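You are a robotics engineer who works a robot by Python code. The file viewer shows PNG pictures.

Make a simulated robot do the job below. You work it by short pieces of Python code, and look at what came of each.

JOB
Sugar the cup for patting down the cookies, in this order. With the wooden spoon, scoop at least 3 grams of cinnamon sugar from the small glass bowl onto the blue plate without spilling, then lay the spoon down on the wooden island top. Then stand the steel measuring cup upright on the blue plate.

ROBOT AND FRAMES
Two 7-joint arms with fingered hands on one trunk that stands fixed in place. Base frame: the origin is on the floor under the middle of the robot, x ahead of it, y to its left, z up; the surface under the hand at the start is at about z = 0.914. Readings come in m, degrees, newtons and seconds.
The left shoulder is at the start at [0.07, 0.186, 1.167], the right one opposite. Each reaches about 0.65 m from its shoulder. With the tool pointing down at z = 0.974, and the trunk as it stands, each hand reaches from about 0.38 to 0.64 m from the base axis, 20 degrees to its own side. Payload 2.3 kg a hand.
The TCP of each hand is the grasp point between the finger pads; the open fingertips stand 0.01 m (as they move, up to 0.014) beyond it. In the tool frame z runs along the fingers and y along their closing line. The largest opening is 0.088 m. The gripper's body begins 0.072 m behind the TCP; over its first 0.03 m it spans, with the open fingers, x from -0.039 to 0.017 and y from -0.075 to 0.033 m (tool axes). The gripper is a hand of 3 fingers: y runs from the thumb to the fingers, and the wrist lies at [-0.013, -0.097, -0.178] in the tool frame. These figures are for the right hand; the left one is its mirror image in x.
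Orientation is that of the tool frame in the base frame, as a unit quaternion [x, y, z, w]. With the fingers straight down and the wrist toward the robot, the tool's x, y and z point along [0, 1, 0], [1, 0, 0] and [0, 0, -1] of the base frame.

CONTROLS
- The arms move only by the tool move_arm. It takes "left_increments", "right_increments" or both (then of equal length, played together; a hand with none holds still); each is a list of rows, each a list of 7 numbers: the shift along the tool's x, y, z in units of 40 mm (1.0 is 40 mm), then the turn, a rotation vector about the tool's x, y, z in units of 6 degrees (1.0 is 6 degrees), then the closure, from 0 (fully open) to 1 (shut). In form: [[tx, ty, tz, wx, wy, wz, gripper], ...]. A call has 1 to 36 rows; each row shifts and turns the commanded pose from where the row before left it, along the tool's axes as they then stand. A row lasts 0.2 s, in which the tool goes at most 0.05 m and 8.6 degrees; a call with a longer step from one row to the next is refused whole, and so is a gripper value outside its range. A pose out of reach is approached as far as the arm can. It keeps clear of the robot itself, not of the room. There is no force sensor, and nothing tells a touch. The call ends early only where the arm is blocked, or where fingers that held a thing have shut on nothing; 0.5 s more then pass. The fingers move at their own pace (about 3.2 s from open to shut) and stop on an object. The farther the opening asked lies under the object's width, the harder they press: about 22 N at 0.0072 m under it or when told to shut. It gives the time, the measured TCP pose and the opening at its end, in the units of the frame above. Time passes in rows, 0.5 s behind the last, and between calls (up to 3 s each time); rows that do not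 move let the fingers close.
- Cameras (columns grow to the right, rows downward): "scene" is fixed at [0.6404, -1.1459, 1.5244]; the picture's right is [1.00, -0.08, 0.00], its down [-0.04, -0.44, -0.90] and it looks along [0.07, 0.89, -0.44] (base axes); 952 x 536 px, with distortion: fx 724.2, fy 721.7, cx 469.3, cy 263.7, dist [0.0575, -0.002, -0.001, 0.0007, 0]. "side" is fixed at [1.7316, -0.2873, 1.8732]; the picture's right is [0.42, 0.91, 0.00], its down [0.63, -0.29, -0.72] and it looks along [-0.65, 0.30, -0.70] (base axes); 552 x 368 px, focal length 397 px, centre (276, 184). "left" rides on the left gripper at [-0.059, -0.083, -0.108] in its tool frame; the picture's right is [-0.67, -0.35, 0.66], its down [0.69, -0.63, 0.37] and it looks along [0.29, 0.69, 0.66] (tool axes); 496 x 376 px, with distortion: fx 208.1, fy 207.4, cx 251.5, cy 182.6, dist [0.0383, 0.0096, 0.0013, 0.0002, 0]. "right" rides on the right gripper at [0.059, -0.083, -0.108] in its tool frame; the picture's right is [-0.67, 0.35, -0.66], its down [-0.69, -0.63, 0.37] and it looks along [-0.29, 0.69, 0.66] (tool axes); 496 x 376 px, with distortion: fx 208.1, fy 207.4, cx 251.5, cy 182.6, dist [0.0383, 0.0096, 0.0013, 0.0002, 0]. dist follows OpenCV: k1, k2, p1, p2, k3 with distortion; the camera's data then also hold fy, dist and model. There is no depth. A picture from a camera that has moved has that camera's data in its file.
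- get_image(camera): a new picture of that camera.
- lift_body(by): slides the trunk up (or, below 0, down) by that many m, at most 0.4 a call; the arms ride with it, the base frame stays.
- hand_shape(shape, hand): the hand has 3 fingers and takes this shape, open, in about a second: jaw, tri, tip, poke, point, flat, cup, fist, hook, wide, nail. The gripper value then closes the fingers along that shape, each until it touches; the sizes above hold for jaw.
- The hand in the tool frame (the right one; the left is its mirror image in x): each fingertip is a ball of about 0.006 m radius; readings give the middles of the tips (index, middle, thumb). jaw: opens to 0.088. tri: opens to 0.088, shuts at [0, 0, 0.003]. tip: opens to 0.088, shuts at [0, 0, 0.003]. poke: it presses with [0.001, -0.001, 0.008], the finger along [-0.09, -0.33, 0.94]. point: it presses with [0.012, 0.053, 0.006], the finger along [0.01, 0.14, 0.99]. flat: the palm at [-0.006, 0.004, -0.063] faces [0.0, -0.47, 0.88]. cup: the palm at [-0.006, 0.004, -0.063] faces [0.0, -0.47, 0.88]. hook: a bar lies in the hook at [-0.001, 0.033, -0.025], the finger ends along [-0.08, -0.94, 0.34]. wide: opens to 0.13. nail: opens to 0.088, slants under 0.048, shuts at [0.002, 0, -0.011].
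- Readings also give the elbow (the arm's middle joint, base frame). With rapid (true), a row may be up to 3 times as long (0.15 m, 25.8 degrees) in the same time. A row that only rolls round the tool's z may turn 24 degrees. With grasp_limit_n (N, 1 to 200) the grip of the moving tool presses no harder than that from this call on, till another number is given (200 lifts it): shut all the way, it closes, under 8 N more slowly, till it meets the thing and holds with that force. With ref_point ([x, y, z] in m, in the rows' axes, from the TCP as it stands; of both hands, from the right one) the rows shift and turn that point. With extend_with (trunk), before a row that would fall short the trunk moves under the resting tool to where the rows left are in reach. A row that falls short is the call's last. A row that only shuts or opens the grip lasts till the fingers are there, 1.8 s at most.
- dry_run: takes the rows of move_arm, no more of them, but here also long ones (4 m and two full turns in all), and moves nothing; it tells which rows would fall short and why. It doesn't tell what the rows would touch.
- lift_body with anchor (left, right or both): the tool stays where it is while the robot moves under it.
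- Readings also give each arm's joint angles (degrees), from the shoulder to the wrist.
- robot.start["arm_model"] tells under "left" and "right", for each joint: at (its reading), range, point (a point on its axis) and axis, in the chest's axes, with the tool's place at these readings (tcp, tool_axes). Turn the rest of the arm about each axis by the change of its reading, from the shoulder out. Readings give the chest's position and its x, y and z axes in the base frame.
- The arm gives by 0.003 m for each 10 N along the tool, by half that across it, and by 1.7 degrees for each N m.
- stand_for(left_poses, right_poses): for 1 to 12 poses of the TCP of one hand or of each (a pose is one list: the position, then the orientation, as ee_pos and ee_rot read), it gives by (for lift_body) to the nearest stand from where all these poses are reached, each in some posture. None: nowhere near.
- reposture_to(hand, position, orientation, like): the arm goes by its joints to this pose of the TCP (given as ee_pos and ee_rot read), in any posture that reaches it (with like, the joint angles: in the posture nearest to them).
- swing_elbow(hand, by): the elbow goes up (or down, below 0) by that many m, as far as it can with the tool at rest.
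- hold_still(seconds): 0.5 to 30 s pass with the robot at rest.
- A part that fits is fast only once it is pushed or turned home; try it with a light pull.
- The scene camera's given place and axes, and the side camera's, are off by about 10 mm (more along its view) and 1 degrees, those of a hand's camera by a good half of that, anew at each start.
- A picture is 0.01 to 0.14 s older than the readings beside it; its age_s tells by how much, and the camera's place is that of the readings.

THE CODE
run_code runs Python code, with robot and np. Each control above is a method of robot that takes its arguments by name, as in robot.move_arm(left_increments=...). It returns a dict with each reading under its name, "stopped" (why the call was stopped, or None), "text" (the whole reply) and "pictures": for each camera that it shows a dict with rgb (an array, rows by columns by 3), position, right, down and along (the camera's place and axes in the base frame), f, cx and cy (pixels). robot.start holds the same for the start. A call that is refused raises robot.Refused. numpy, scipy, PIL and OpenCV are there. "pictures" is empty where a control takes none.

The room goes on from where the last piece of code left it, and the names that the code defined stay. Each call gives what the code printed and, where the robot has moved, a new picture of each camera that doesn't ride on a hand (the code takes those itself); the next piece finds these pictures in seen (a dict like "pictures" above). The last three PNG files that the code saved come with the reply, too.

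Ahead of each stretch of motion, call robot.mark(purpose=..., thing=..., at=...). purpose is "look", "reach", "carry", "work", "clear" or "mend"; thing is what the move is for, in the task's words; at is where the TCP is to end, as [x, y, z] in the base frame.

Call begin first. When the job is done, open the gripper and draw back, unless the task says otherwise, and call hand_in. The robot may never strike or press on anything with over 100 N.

Request:
begin()

```text
The code runs in /workdir/runs/start0.
t: 0.0
left_ee_pos: [0.3733, 0.2602, 1.2237]
left_ee_rot: [0.708, 0.707, -0.001, 0.0]
left_finger_gap: 0.0877
left_shape: jaw
left_fingertips: [[-0.0047, 0.0491, 0.002], [0.0093, 0.0499, 0.0026], [-0.0009, -0.0506, 0.0016]]
left_joint angles: [125.4, 61.4, 108.7, 99.0, 91.8, 107.1, -142.3]
left_elbow: [0.1747, 0.3733, 1.2489]
right_ee_pos: [0.4537, -0.0377, 1.2203]
right_ee_rot: [0.707, 0.707, 0.0, -0.001]
right_finger_gap: 0.0877
right_shape: jaw
right_fingertips: [[0.0048, 0.0494, 0.0015], [-0.0091, 0.05, 0.0028], [-0.0002, -0.0489, 0.0006]]
right_joint angles: [162.6, -10.1, 21.1, 69.9, -13.6, -56.5, 28.1]
right_elbow: [0.1591, -0.1387, 1.3729]
trunk travel left (down, up): [-0.725, 0.115]
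chest position: [0.0048, 0.0032, 1.1672]
chest axes: [[1.0, -0.0004, -0.004], [0.0004, 1.0, -0.0023], [0.0041, 0.0023, 1.0]]
at 0 s; pictures: scene, side
```

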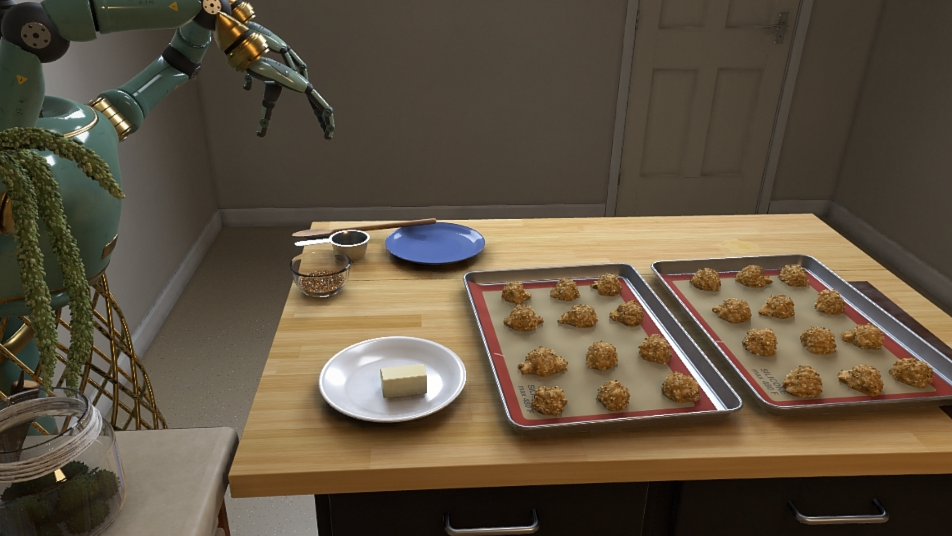

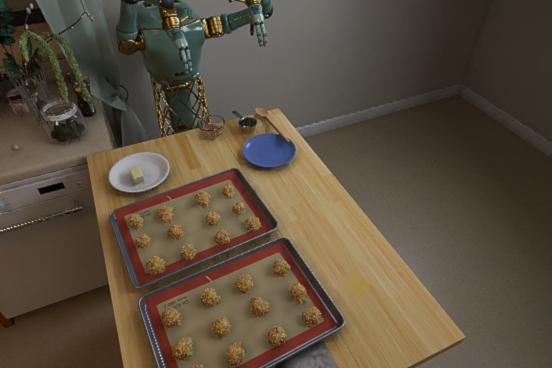

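```python
from PIL import Image
import cv2, json
print({k:v for k,v in robot.start.items() if k not in('pictures','text')})
P={}
for c in ['scene','side','left','right']:
    r=robot.get_image(camera=c)
    P[c]=r['pictures'][c]
    print(c,{k:v for k,v in P[c].items() if k!='rgb'})
def crop(p,box,s,name):
    im=Image.fromarray(p['rgb']).crop(box)
    im=im.resize((im.width*s,im.height*s),Image.BICUBIC); im.save(name)
crop(P['scene'],(270,195,510,315),6,'a.png')
crop(P['side'],(185,95,315,185),9,'b.png')
im=Image.fromarray(np.hstack([P['left']['rgb'],P['right']['rgb']])); im.resize((im.width*2,im.height*2),Image.BICUBIC).save('c.png')
```

```text
{'stopped': None, 't': 0.0, 'left_ee_pos': [0.3733, 0.2602, 1.2237], 'left_ee_rot': [0.708, 0.707, -0.001, 0.0], 'left_finger_gap': 0.0877, 'left_shape': 'jaw', 'left_fingertips': [[-0.0047, 0.0491, 0.002], [0.0093, 0.0499, 0.0026], [-0.0009, -0.0506, 0.0016]], 'left_joint angles': [125.4, 61.4, 108.7, 99.0, 91.8, 107.1, -142.3], 'left_elbow': [0.1747, 0.3733, 1.2489], 'right_ee_pos': [0.4537, -0.0377, 1.2203], 'right_ee_rot': [0.707, 0.707, 0.0, -0.001], 'right_finger_gap': 0.0877, 'right_shape': 'jaw', 'right_fingertips': [[0.0048, 0.0494, 0.0015], [-0.0091, 0.05, 0.0028], [-0.0002, -0.0489, 0.0006]], 'right_joint angles': [162.6, -10.1, 21.1, 69.9, -13.6, -56.5, 28.1], 'right_elbow': [0.1591, -0.1387, 1.3729], 'trunk travel left (down, up)': [-0.725, 0.115], 'chest position': [0.0048, 0.0032, 1.1672], 'chest axes': [[1.0, -0.0004, -0.004], [0.0004, 1.0, -0.0023], [0.0041, 0.0023, 1.0]], 'arm_model': {'left': {'at': [125.44, 61.36, 108.7, 98.96, 91.83, 107.15, -142.25], 'range': [[-66.0, 170.0], [-23.0, 147.0], [-147.0, 147.0], [2.0, 144.0], [-164.0, 164.0], [-115.0, 115.0], [-172.0, 172.0]], 'point': [[0.0653, 0.1295, 0.0003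], [0.0653, 0.1832, 0.0004], [0.092, 0.2434, 0.0197], [0.1656, 0.3734, 0.082], [0.2047, 0.352, 0.1378], [0.2653, 0.2678, 0.2371], [0.2987, 0.268, 0.1934]], 'axis': [[0.0, -1.0, -0.0023], [-0.5832, -0.0019, 0.8123], [-0.3894, -0.877, -0.2816], [0.781, -0.1523, -0.6057], [-0.4217, 0.5867, -0.6913], [0.4854, 0.7901, 0.3745], [-0.6075, -0.0033, 0.7943]], 'slides': [False, False, False, False, False, False, False], 'tcp': [0.3634, 0.2558, 0.0599], 'tool_axes': [[-0.0011, 1.0, 0.0033], [1.0, 0.0011, 0.0071], [0.0071, 0.0033, -1.0]]}, 'right': {'at': [162.63, -10.07, 21.06, 69.93, -13.64, -56.47, 28.07], 'range': [[-66.0, 170.0], [-23.0, 147.0], [-147.0, 147.0], [2.0, 144.0], [-164.0, 164.0], [-115.0, 115.0], [-172.0, 172.0]], 'point': [[0.0653, -0.1349, -0.0003], [0.0653, -0.1887, -0.0005], [0.0852, -0.1768, 0.0642], [0.1518, -0.141, 0.2072], [0.2133, -0.1135, 0.2308], [0.3454, -0.0572, 0.2322], [0.3788, -0.057, 0.1885]], 'axis': [[0.0, -1.0, -0.0023], [0.9556, 0.0007, -0.2946], [0.2901, 0.1727, 0.9413], [-0.3915, 0.9189, -0.048], [0.9198, 0.3923, 0.0092], [0.374, -0.8834, 0.2822], [0.6072, 0.0032, -0.7946]], 'slides': [False, False, False, False, False, False, False], 'tcp': [0.4435, -0.0438, 0.055], 'tool_axes': [[-0.0002, 1.0, 0.0039], [1.0, 0.0002, 0.0067], [0.0067, 0.0039, -1.0]]}}}
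scene {'position': array([ 0.6404, -1.1459,  1.5244]), 'right': array([ 0.9968, -0.0798,  0.    ]), 'down': array([-0.0353, -0.441 , -0.8968]), 'along': array([ 0.0715,  0.894 , -0.4424]), 'f': 724.2, 'cx': 469.3, 'cy': 263.7, 'fy': 721.7, 'dist': array([ 0.0575, -0.002 , -0.001 ,  0.0007,  0.    ]), 'model': 'radial', 'age_s': 0.03}
side {'position': array([ 1.7316, -0.2873,  1.8732]), 'right': array([0.4187, 0.9081, 0.    ]), 'down': array([ 0.6323, -0.2915, -0.7178]), 'along': array([-0.6518,  0.3005, -0.6963]), 'f': 397.3, 'cx': 276.0, 'cy': 184.0, 'age_s': 0.044}
left {'position': array([0.2914, 0.2025, 1.3305]), 'right': array([-0.3483, -0.6706, -0.6549]), 'down': array([-0.6295,  0.6851, -0.3666]), 'along': array([ 0.6945,  0.2846, -0.6608]), 'f': 208.1, 'cx': 251.5, 'cy': 182.6, 'fy': 207.4, 'dist': array([0.0383, 0.0096, 0.0013, 0.0002, 0.    ]), 'model': 'radial', 'age_s': 0.022}
right {'position': array([0.368 , 0.0217, 1.3281]), 'right': array([ 0.3468, -0.67  ,  0.6565]), 'down': array([-0.6311, -0.6843, -0.365 ]), 'along': array([ 0.6938, -0.2877, -0.6602]), 'f': 208.1, 'cx': 251.5, 'cy': 182.6, 'fy': 207.4, 'dist': array([0.0383, 0.0096, 0.0013, 0.0002, 0.    ]), 'model': 'radial', 'age_s': 0.042}
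at 0 s; pictures: a.png, b.png, c.png
```

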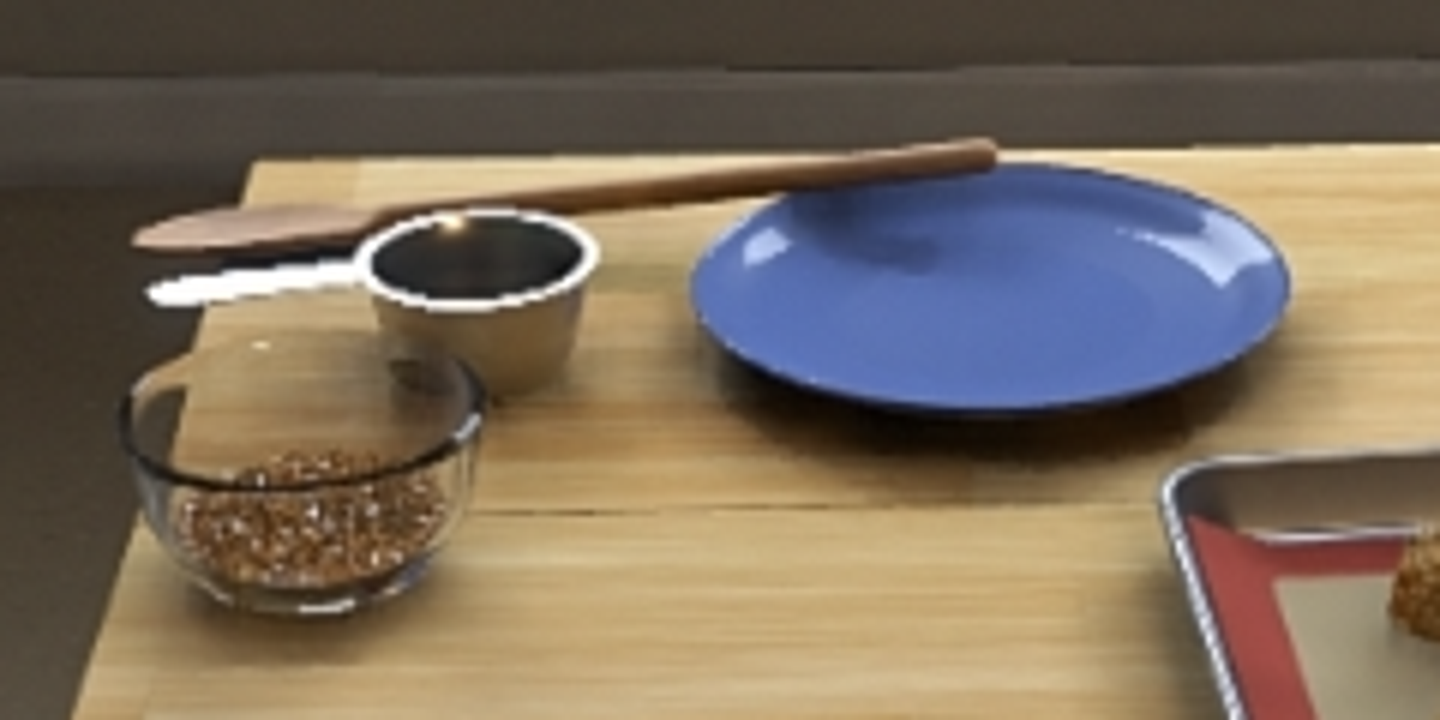

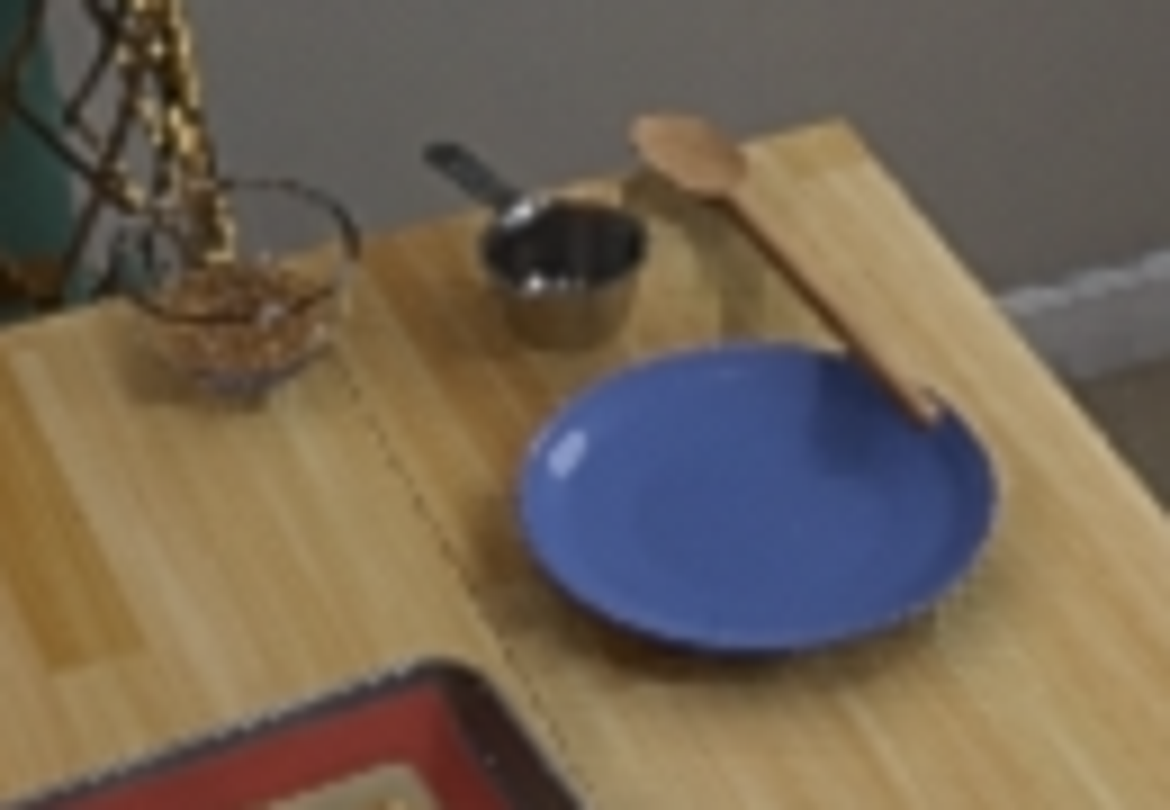

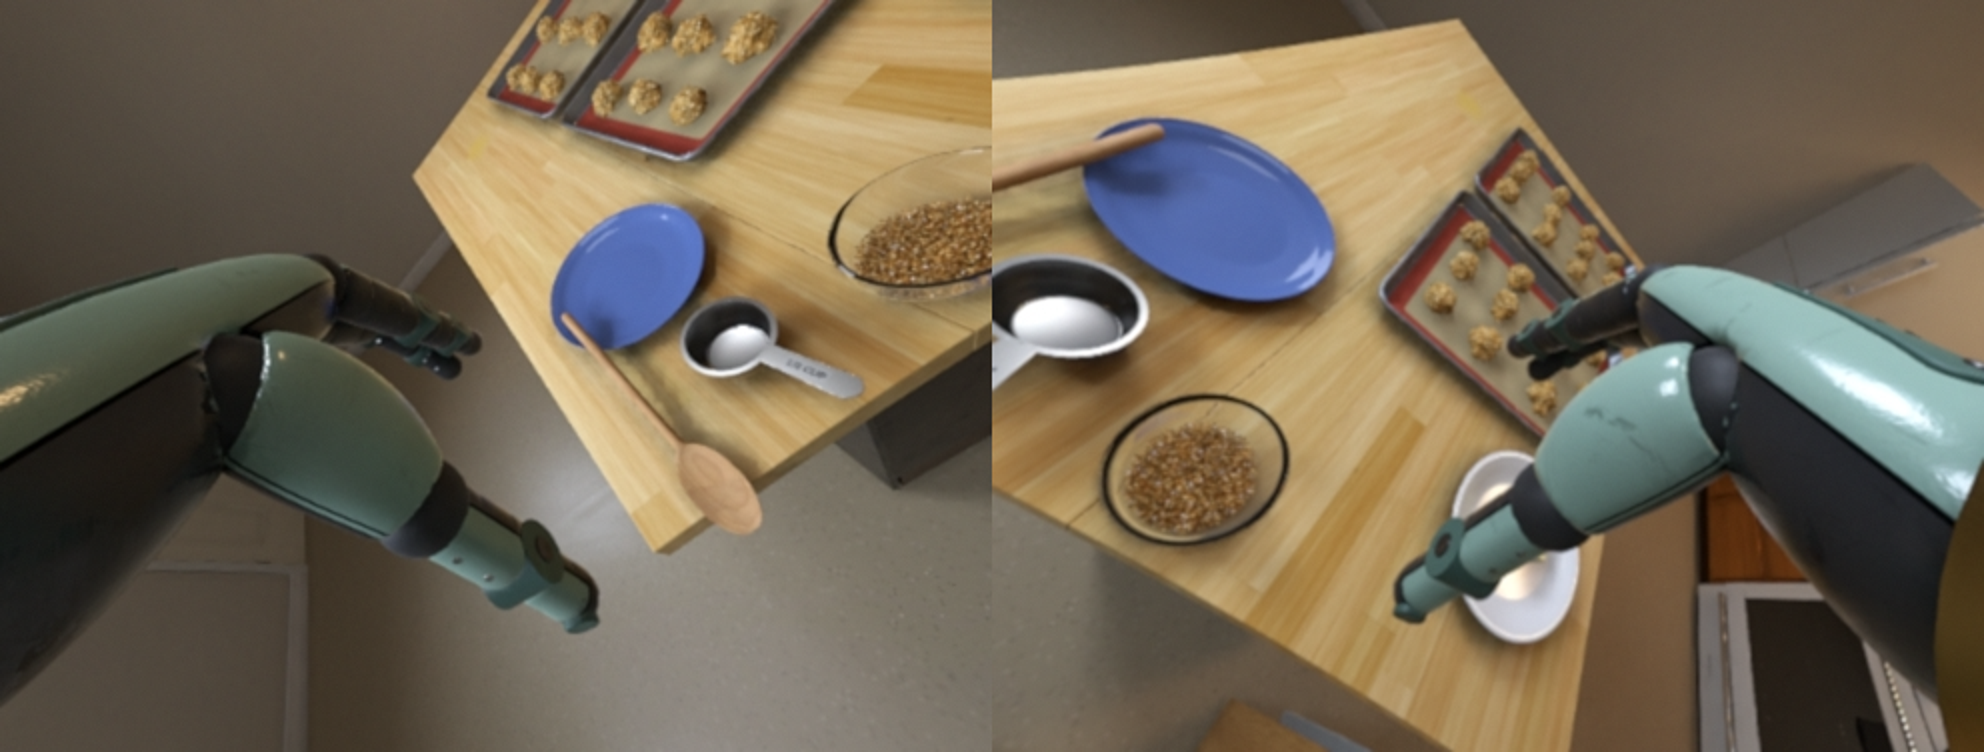

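```python
from PIL import ImageDraw
from scipy.spatial.transform import Rotation as Rot
from scipy.optimize import least_squares
np.set_printoptions(precision=4,suppress=True,linewidth=160)
def cropg(p,box,s,name,step=10,draw=None):
    rgb=p['rgb'] if isinstance(p,dict) else p
    im=Image.fromarray(rgb).crop(box)
    im=im.resize((im.width*s,im.height*s),Image.BICUBIC)
    d=ImageDraw.Draw(im)
    if step:
      for u in range((box[0]+step-1)//step*step,box[2],step):
        x=(u-box[0]+.5)*s; d.line([(x,0),(x,8)],fill=(255,255,0)); d.text((x+2,8),str(u),fill=(255,255,0))
      for v in range((box[1]+step-1)//step*step,box[3],step):
        y=(v-box[1]+.5)*s; d.line([(0,y),(8,y)],fill=(255,255,0)); d.text((10,y-5),str(v),fill=(255,255,0))
    if draw:
        for pts,col in draw:
            for u,v in np.atleast_2d(pts):
                x=(u-box[0]+.5)*s;y=(v-box[1]+.5)*s
                d.ellipse([x-1.5,y-1.5,x+1.5,y+1.5],fill=col)
    if name: im.save(name)
    return im
def avg(c,n=6):
    ps=[robot.get_image(camera=c)['pictures'][c] for i in range(n)]
    p=dict(ps[-1]); p['rgb']=np.round(np.mean([q['rgb'].astype(float) for q in ps],0)).astype(np.uint8); return p
P0={c:avg(c) for c in P}
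cropg(P0['left'],(260,85,440,285),6,'a.png')
cropg(P0['right'],(0,45,200,285),5,'b.png')
cropg(P0['scene'],(280,205,400,305),11,'c.png')
```

```text
at 0 s; pictures: a.png, b.png, c.png
```

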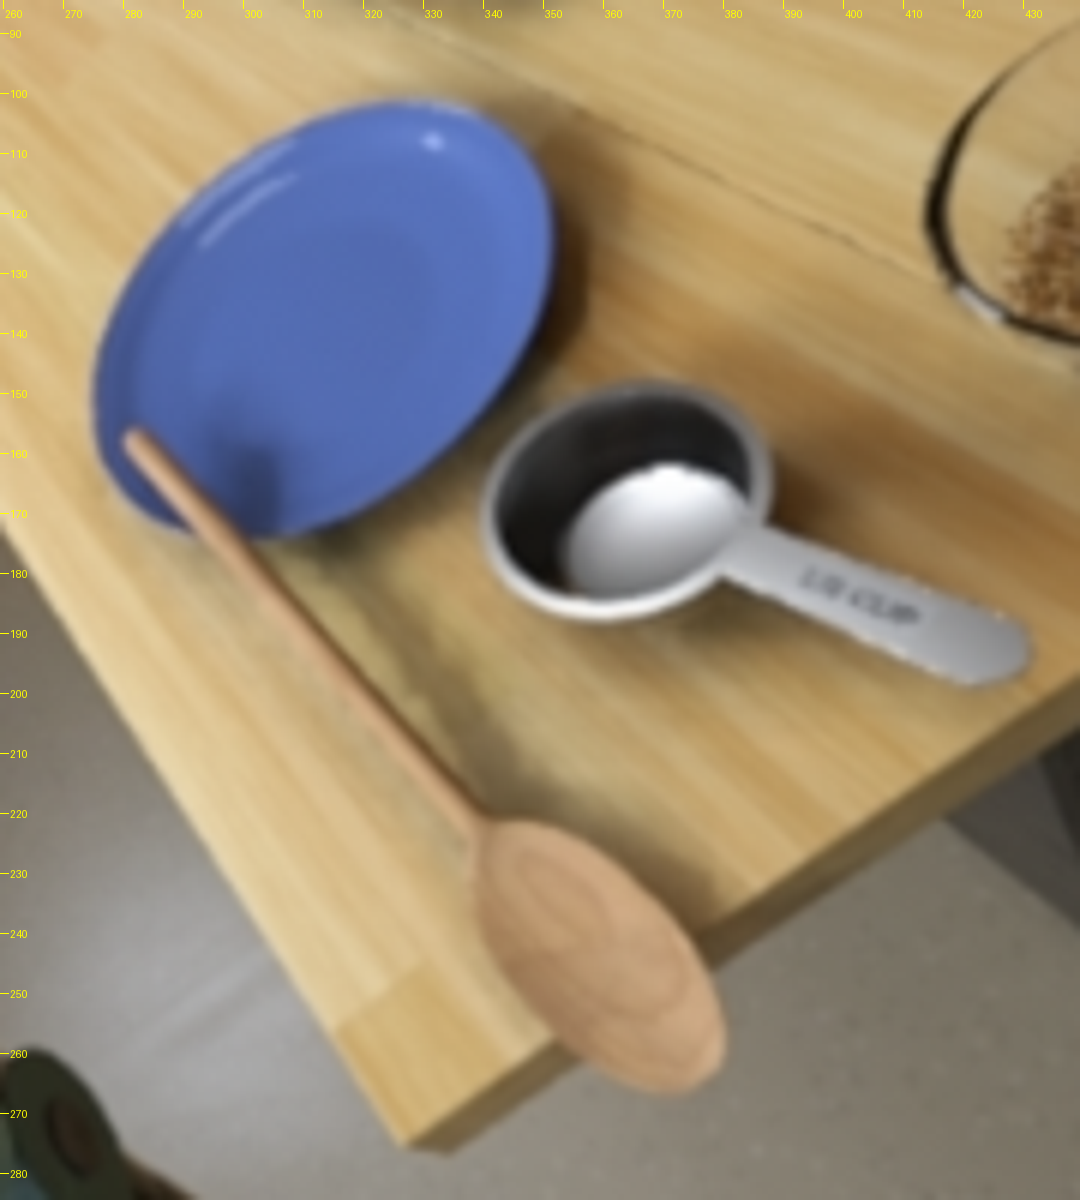

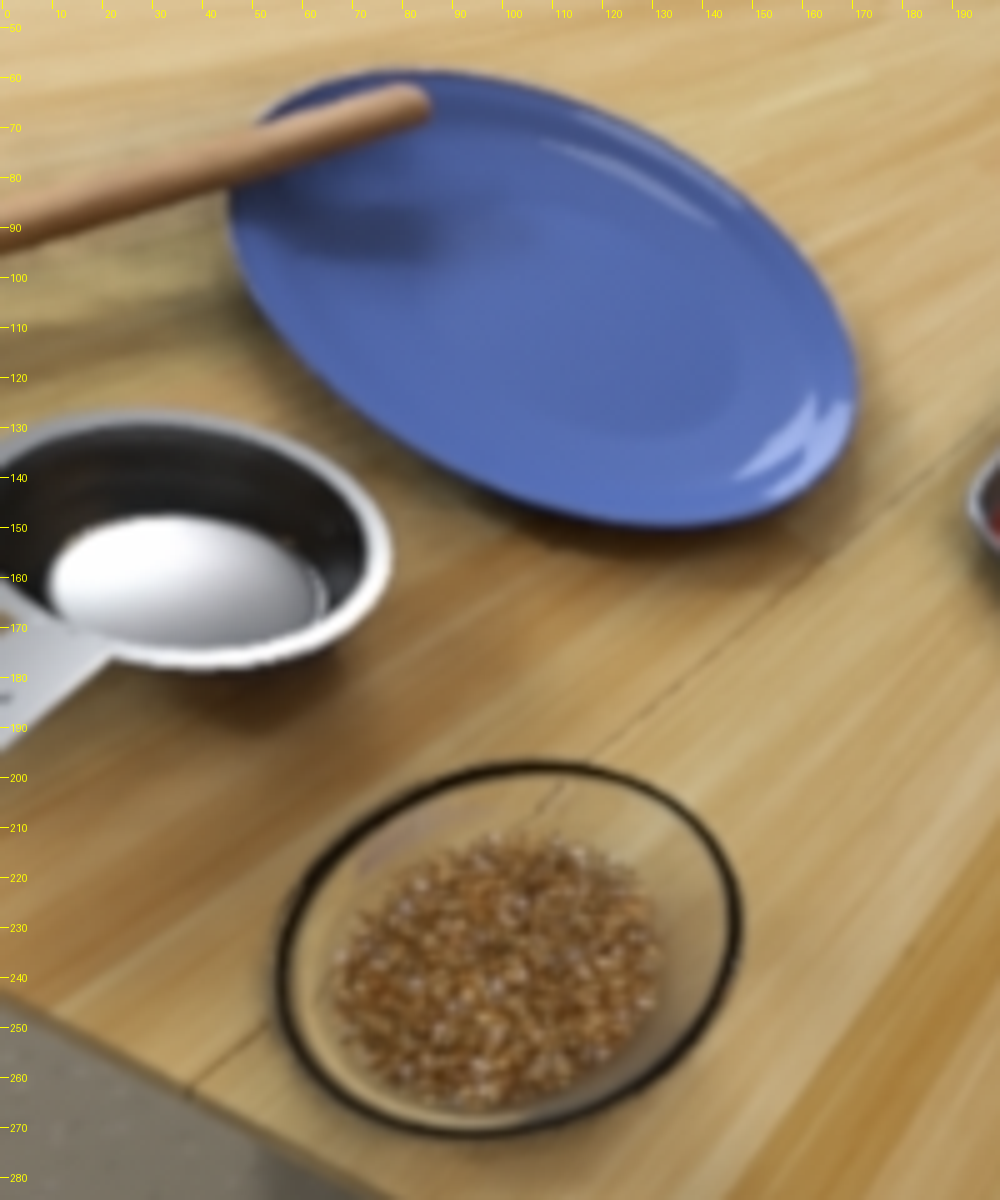

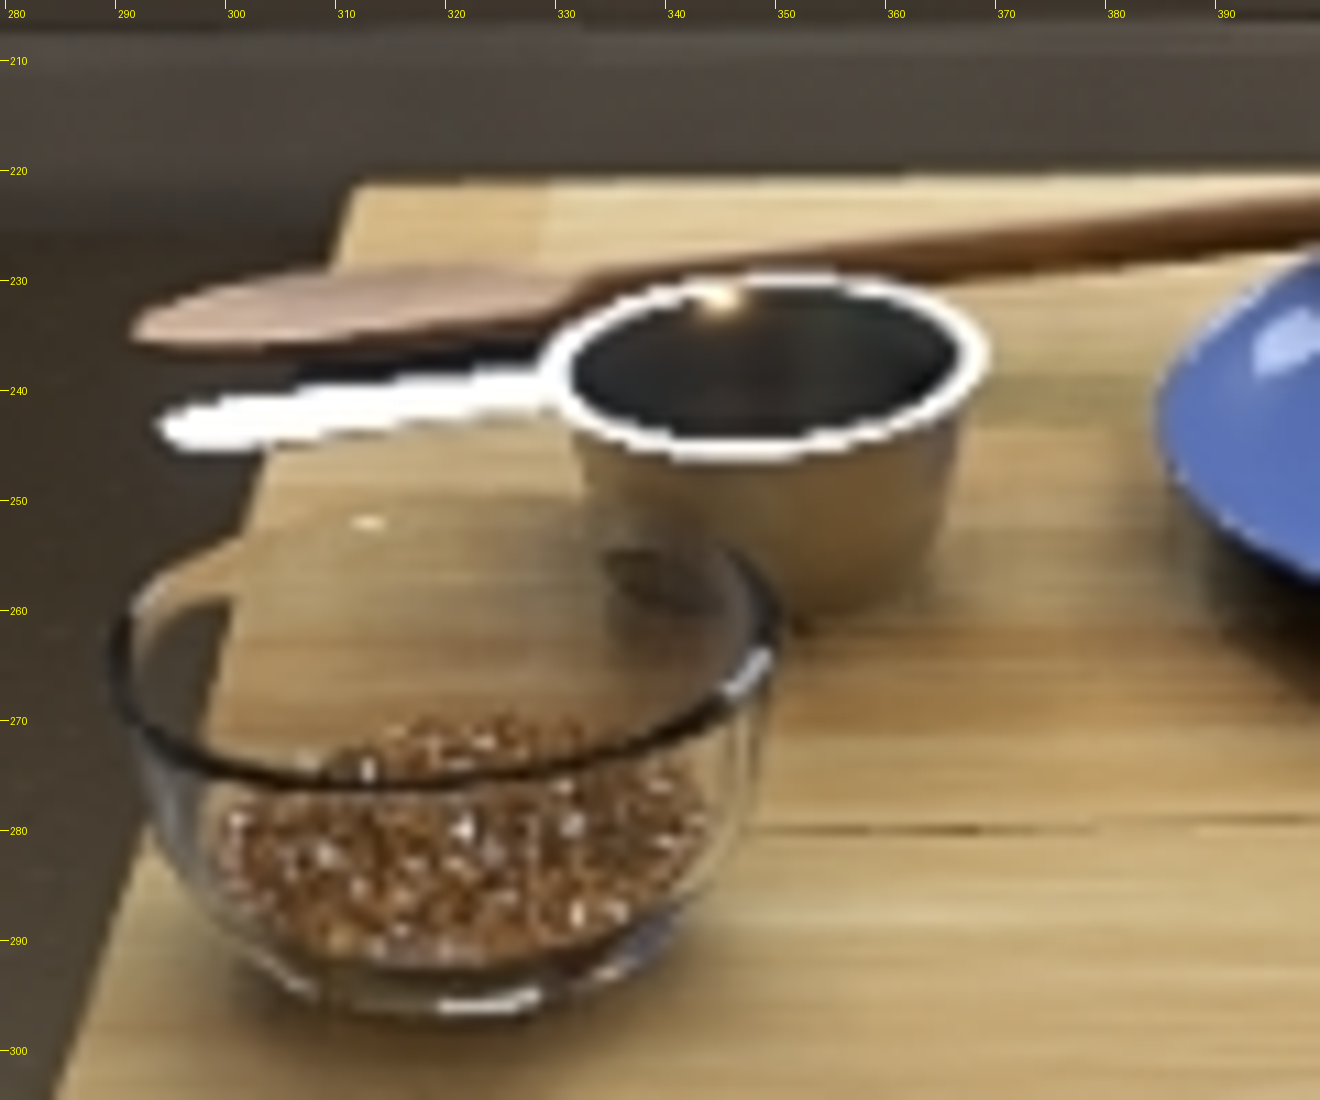

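```python
cropg(P0['left'],(190,0,496,330),4,'a.png',20)
cropg(P0['right'],(0,0,340,376),4,'b.png',20)
cropg(P0['side'],(70,0,480,368),4,'c.png',20)
```

```text
at 0 s; pictures: a.png, b.png, c.png
```

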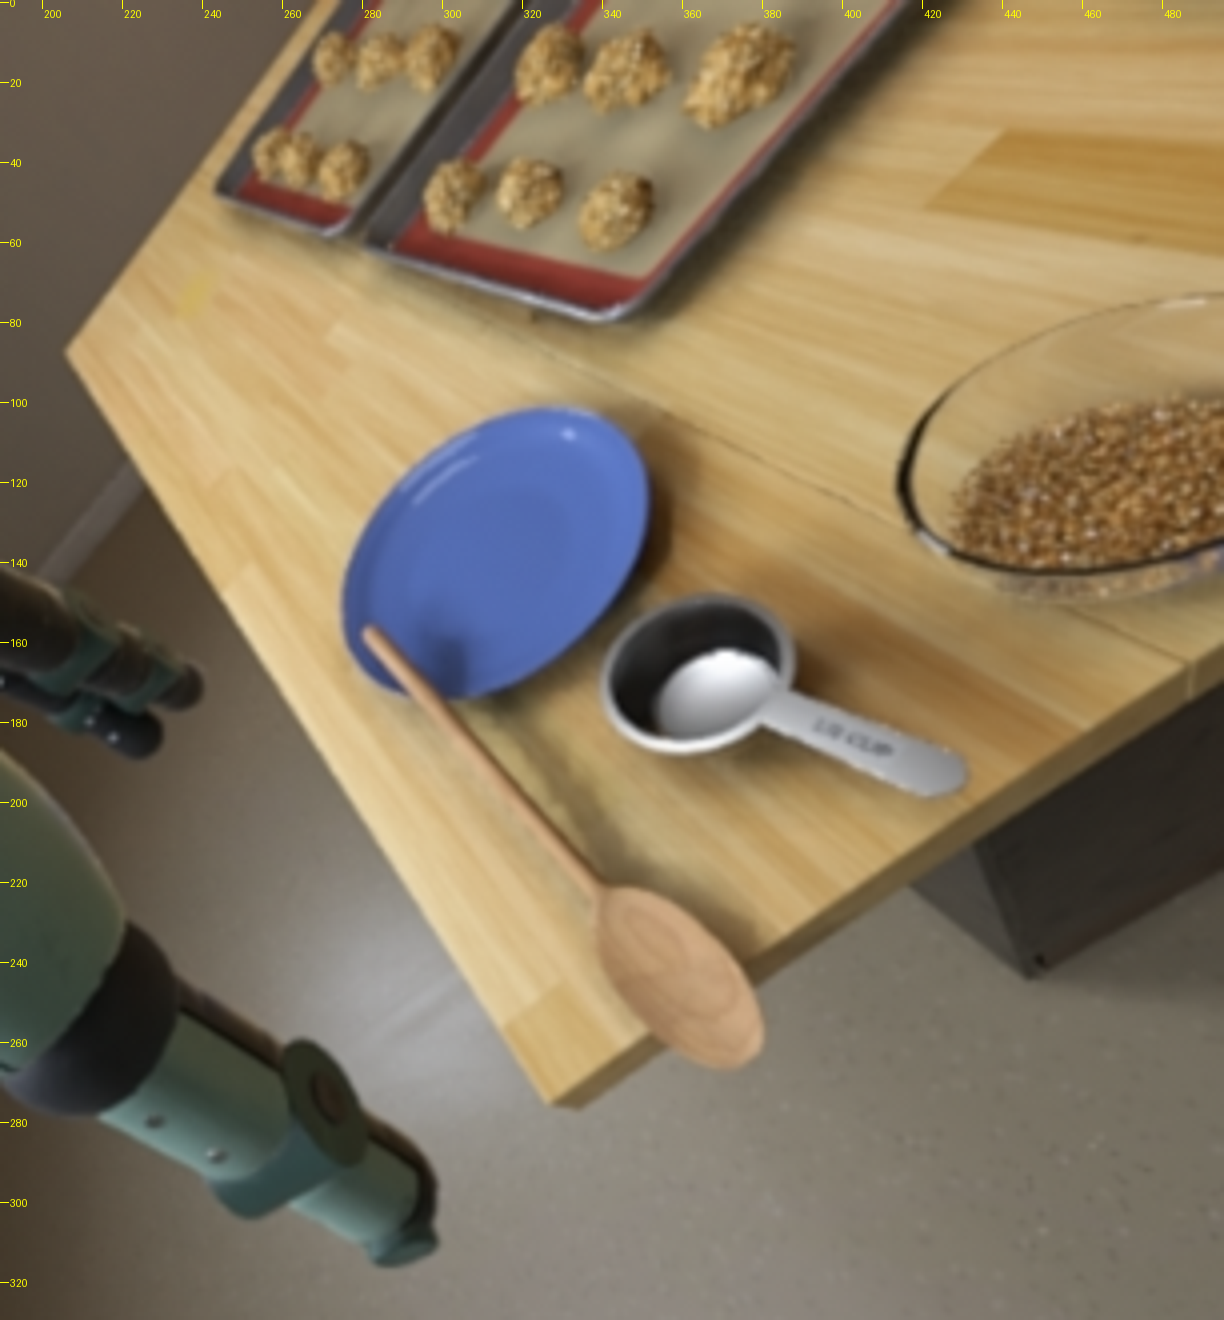

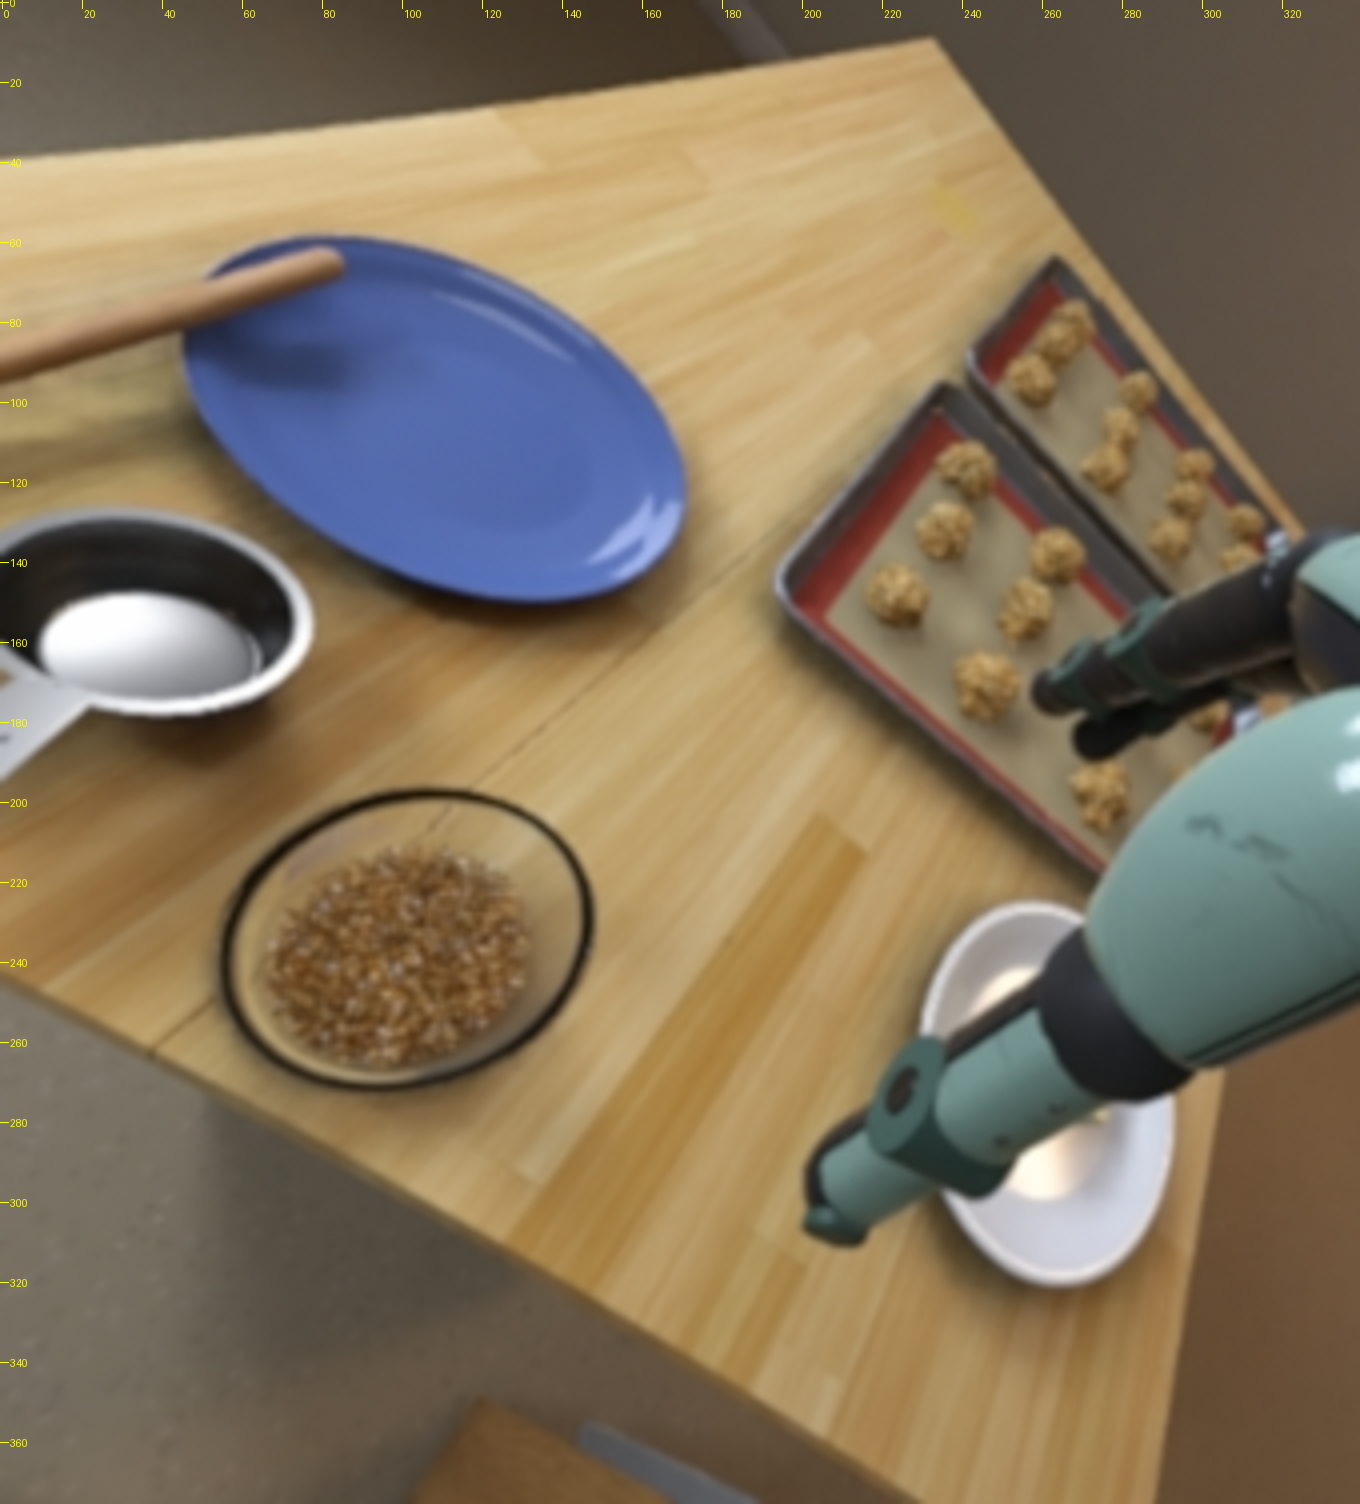

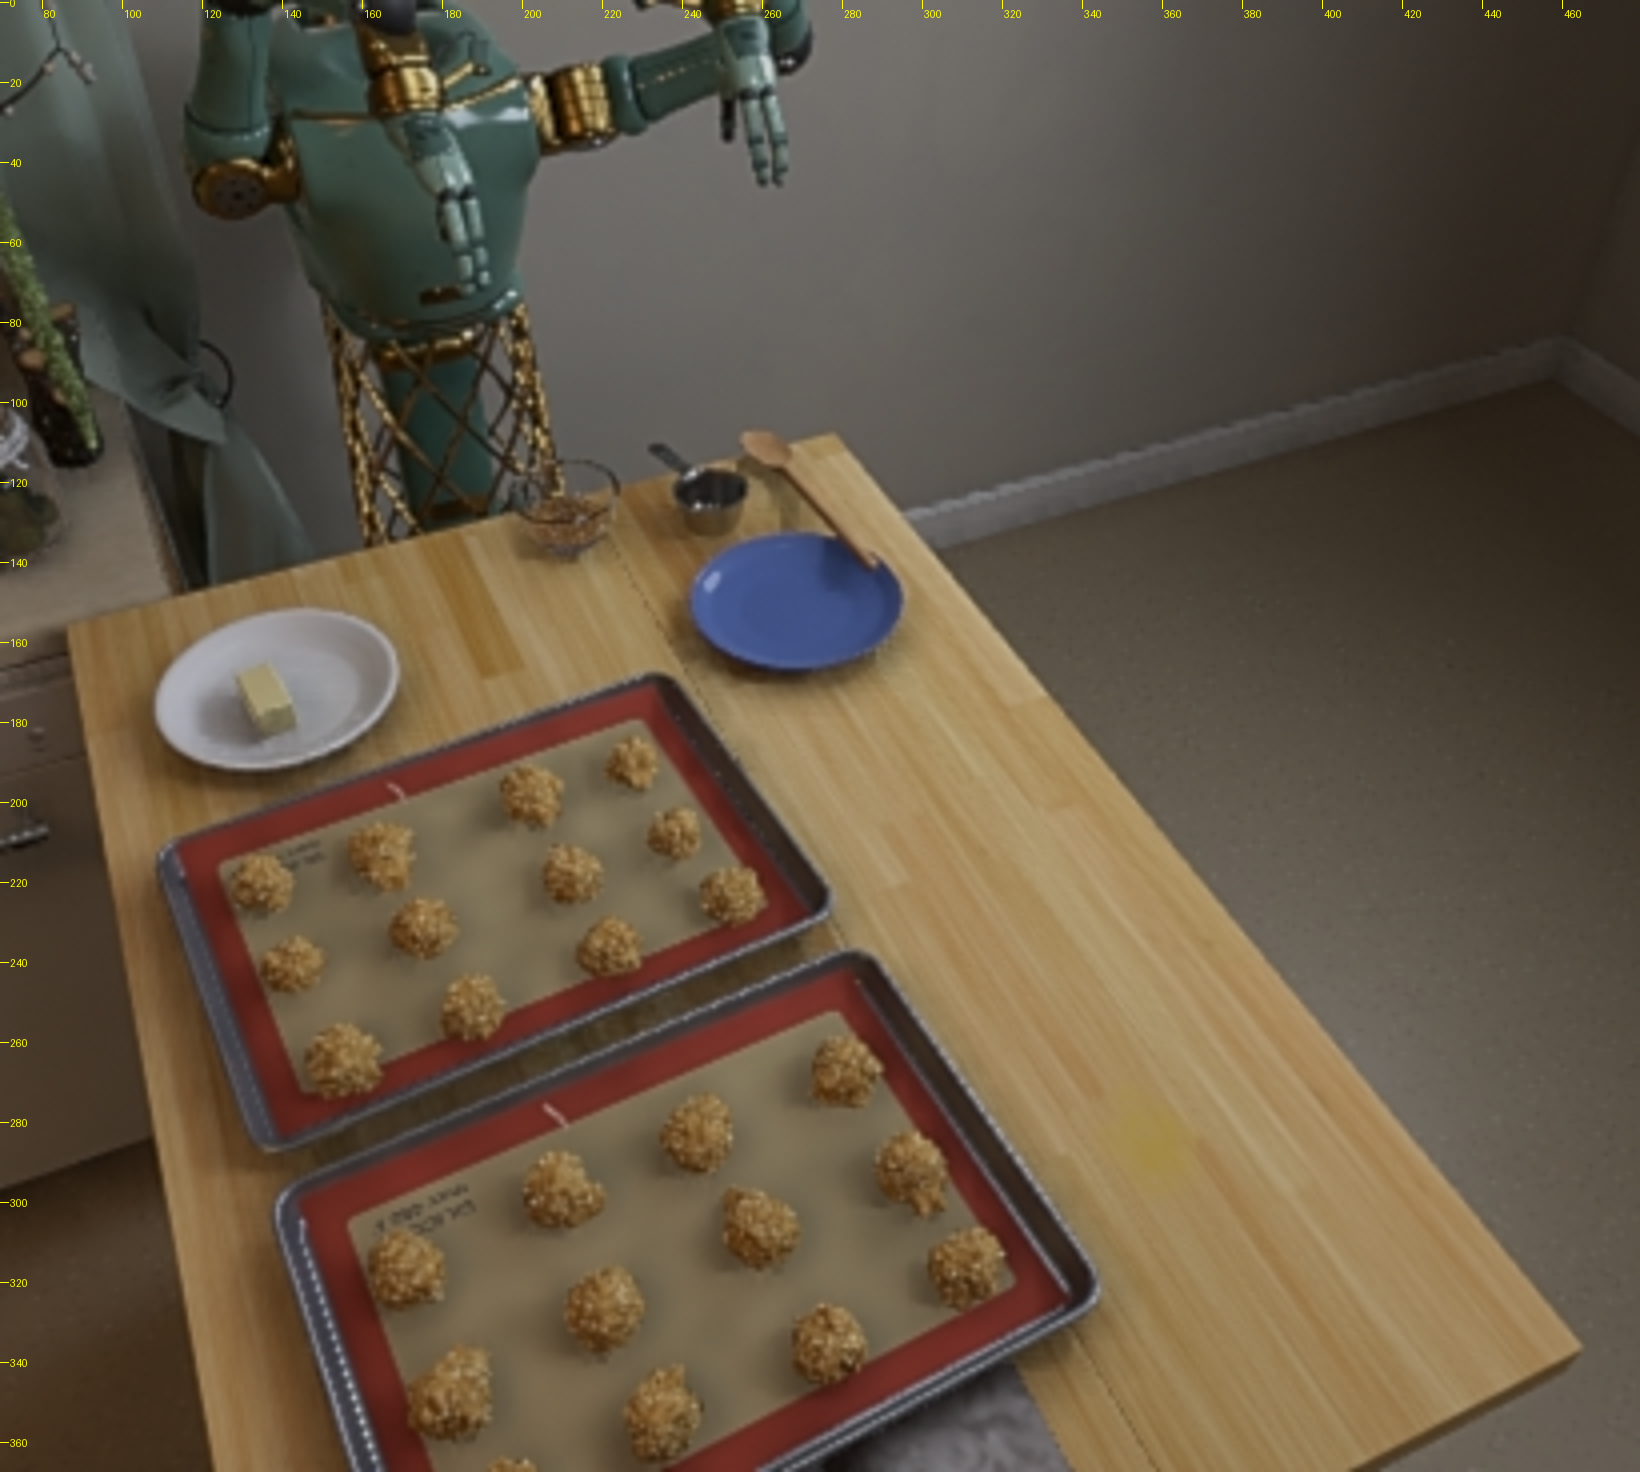

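```python
cropg(P0['scene'],(220,100,560,320),5,'a.png',20)
cropg(P0['scene'],(540,190,900,330),5,'b.png',20)
cropg(P0['side'],(190,100,310,180),12,'c.png',10)
```

```text
at 0 s; pictures: a.png, b.png, c.png
```

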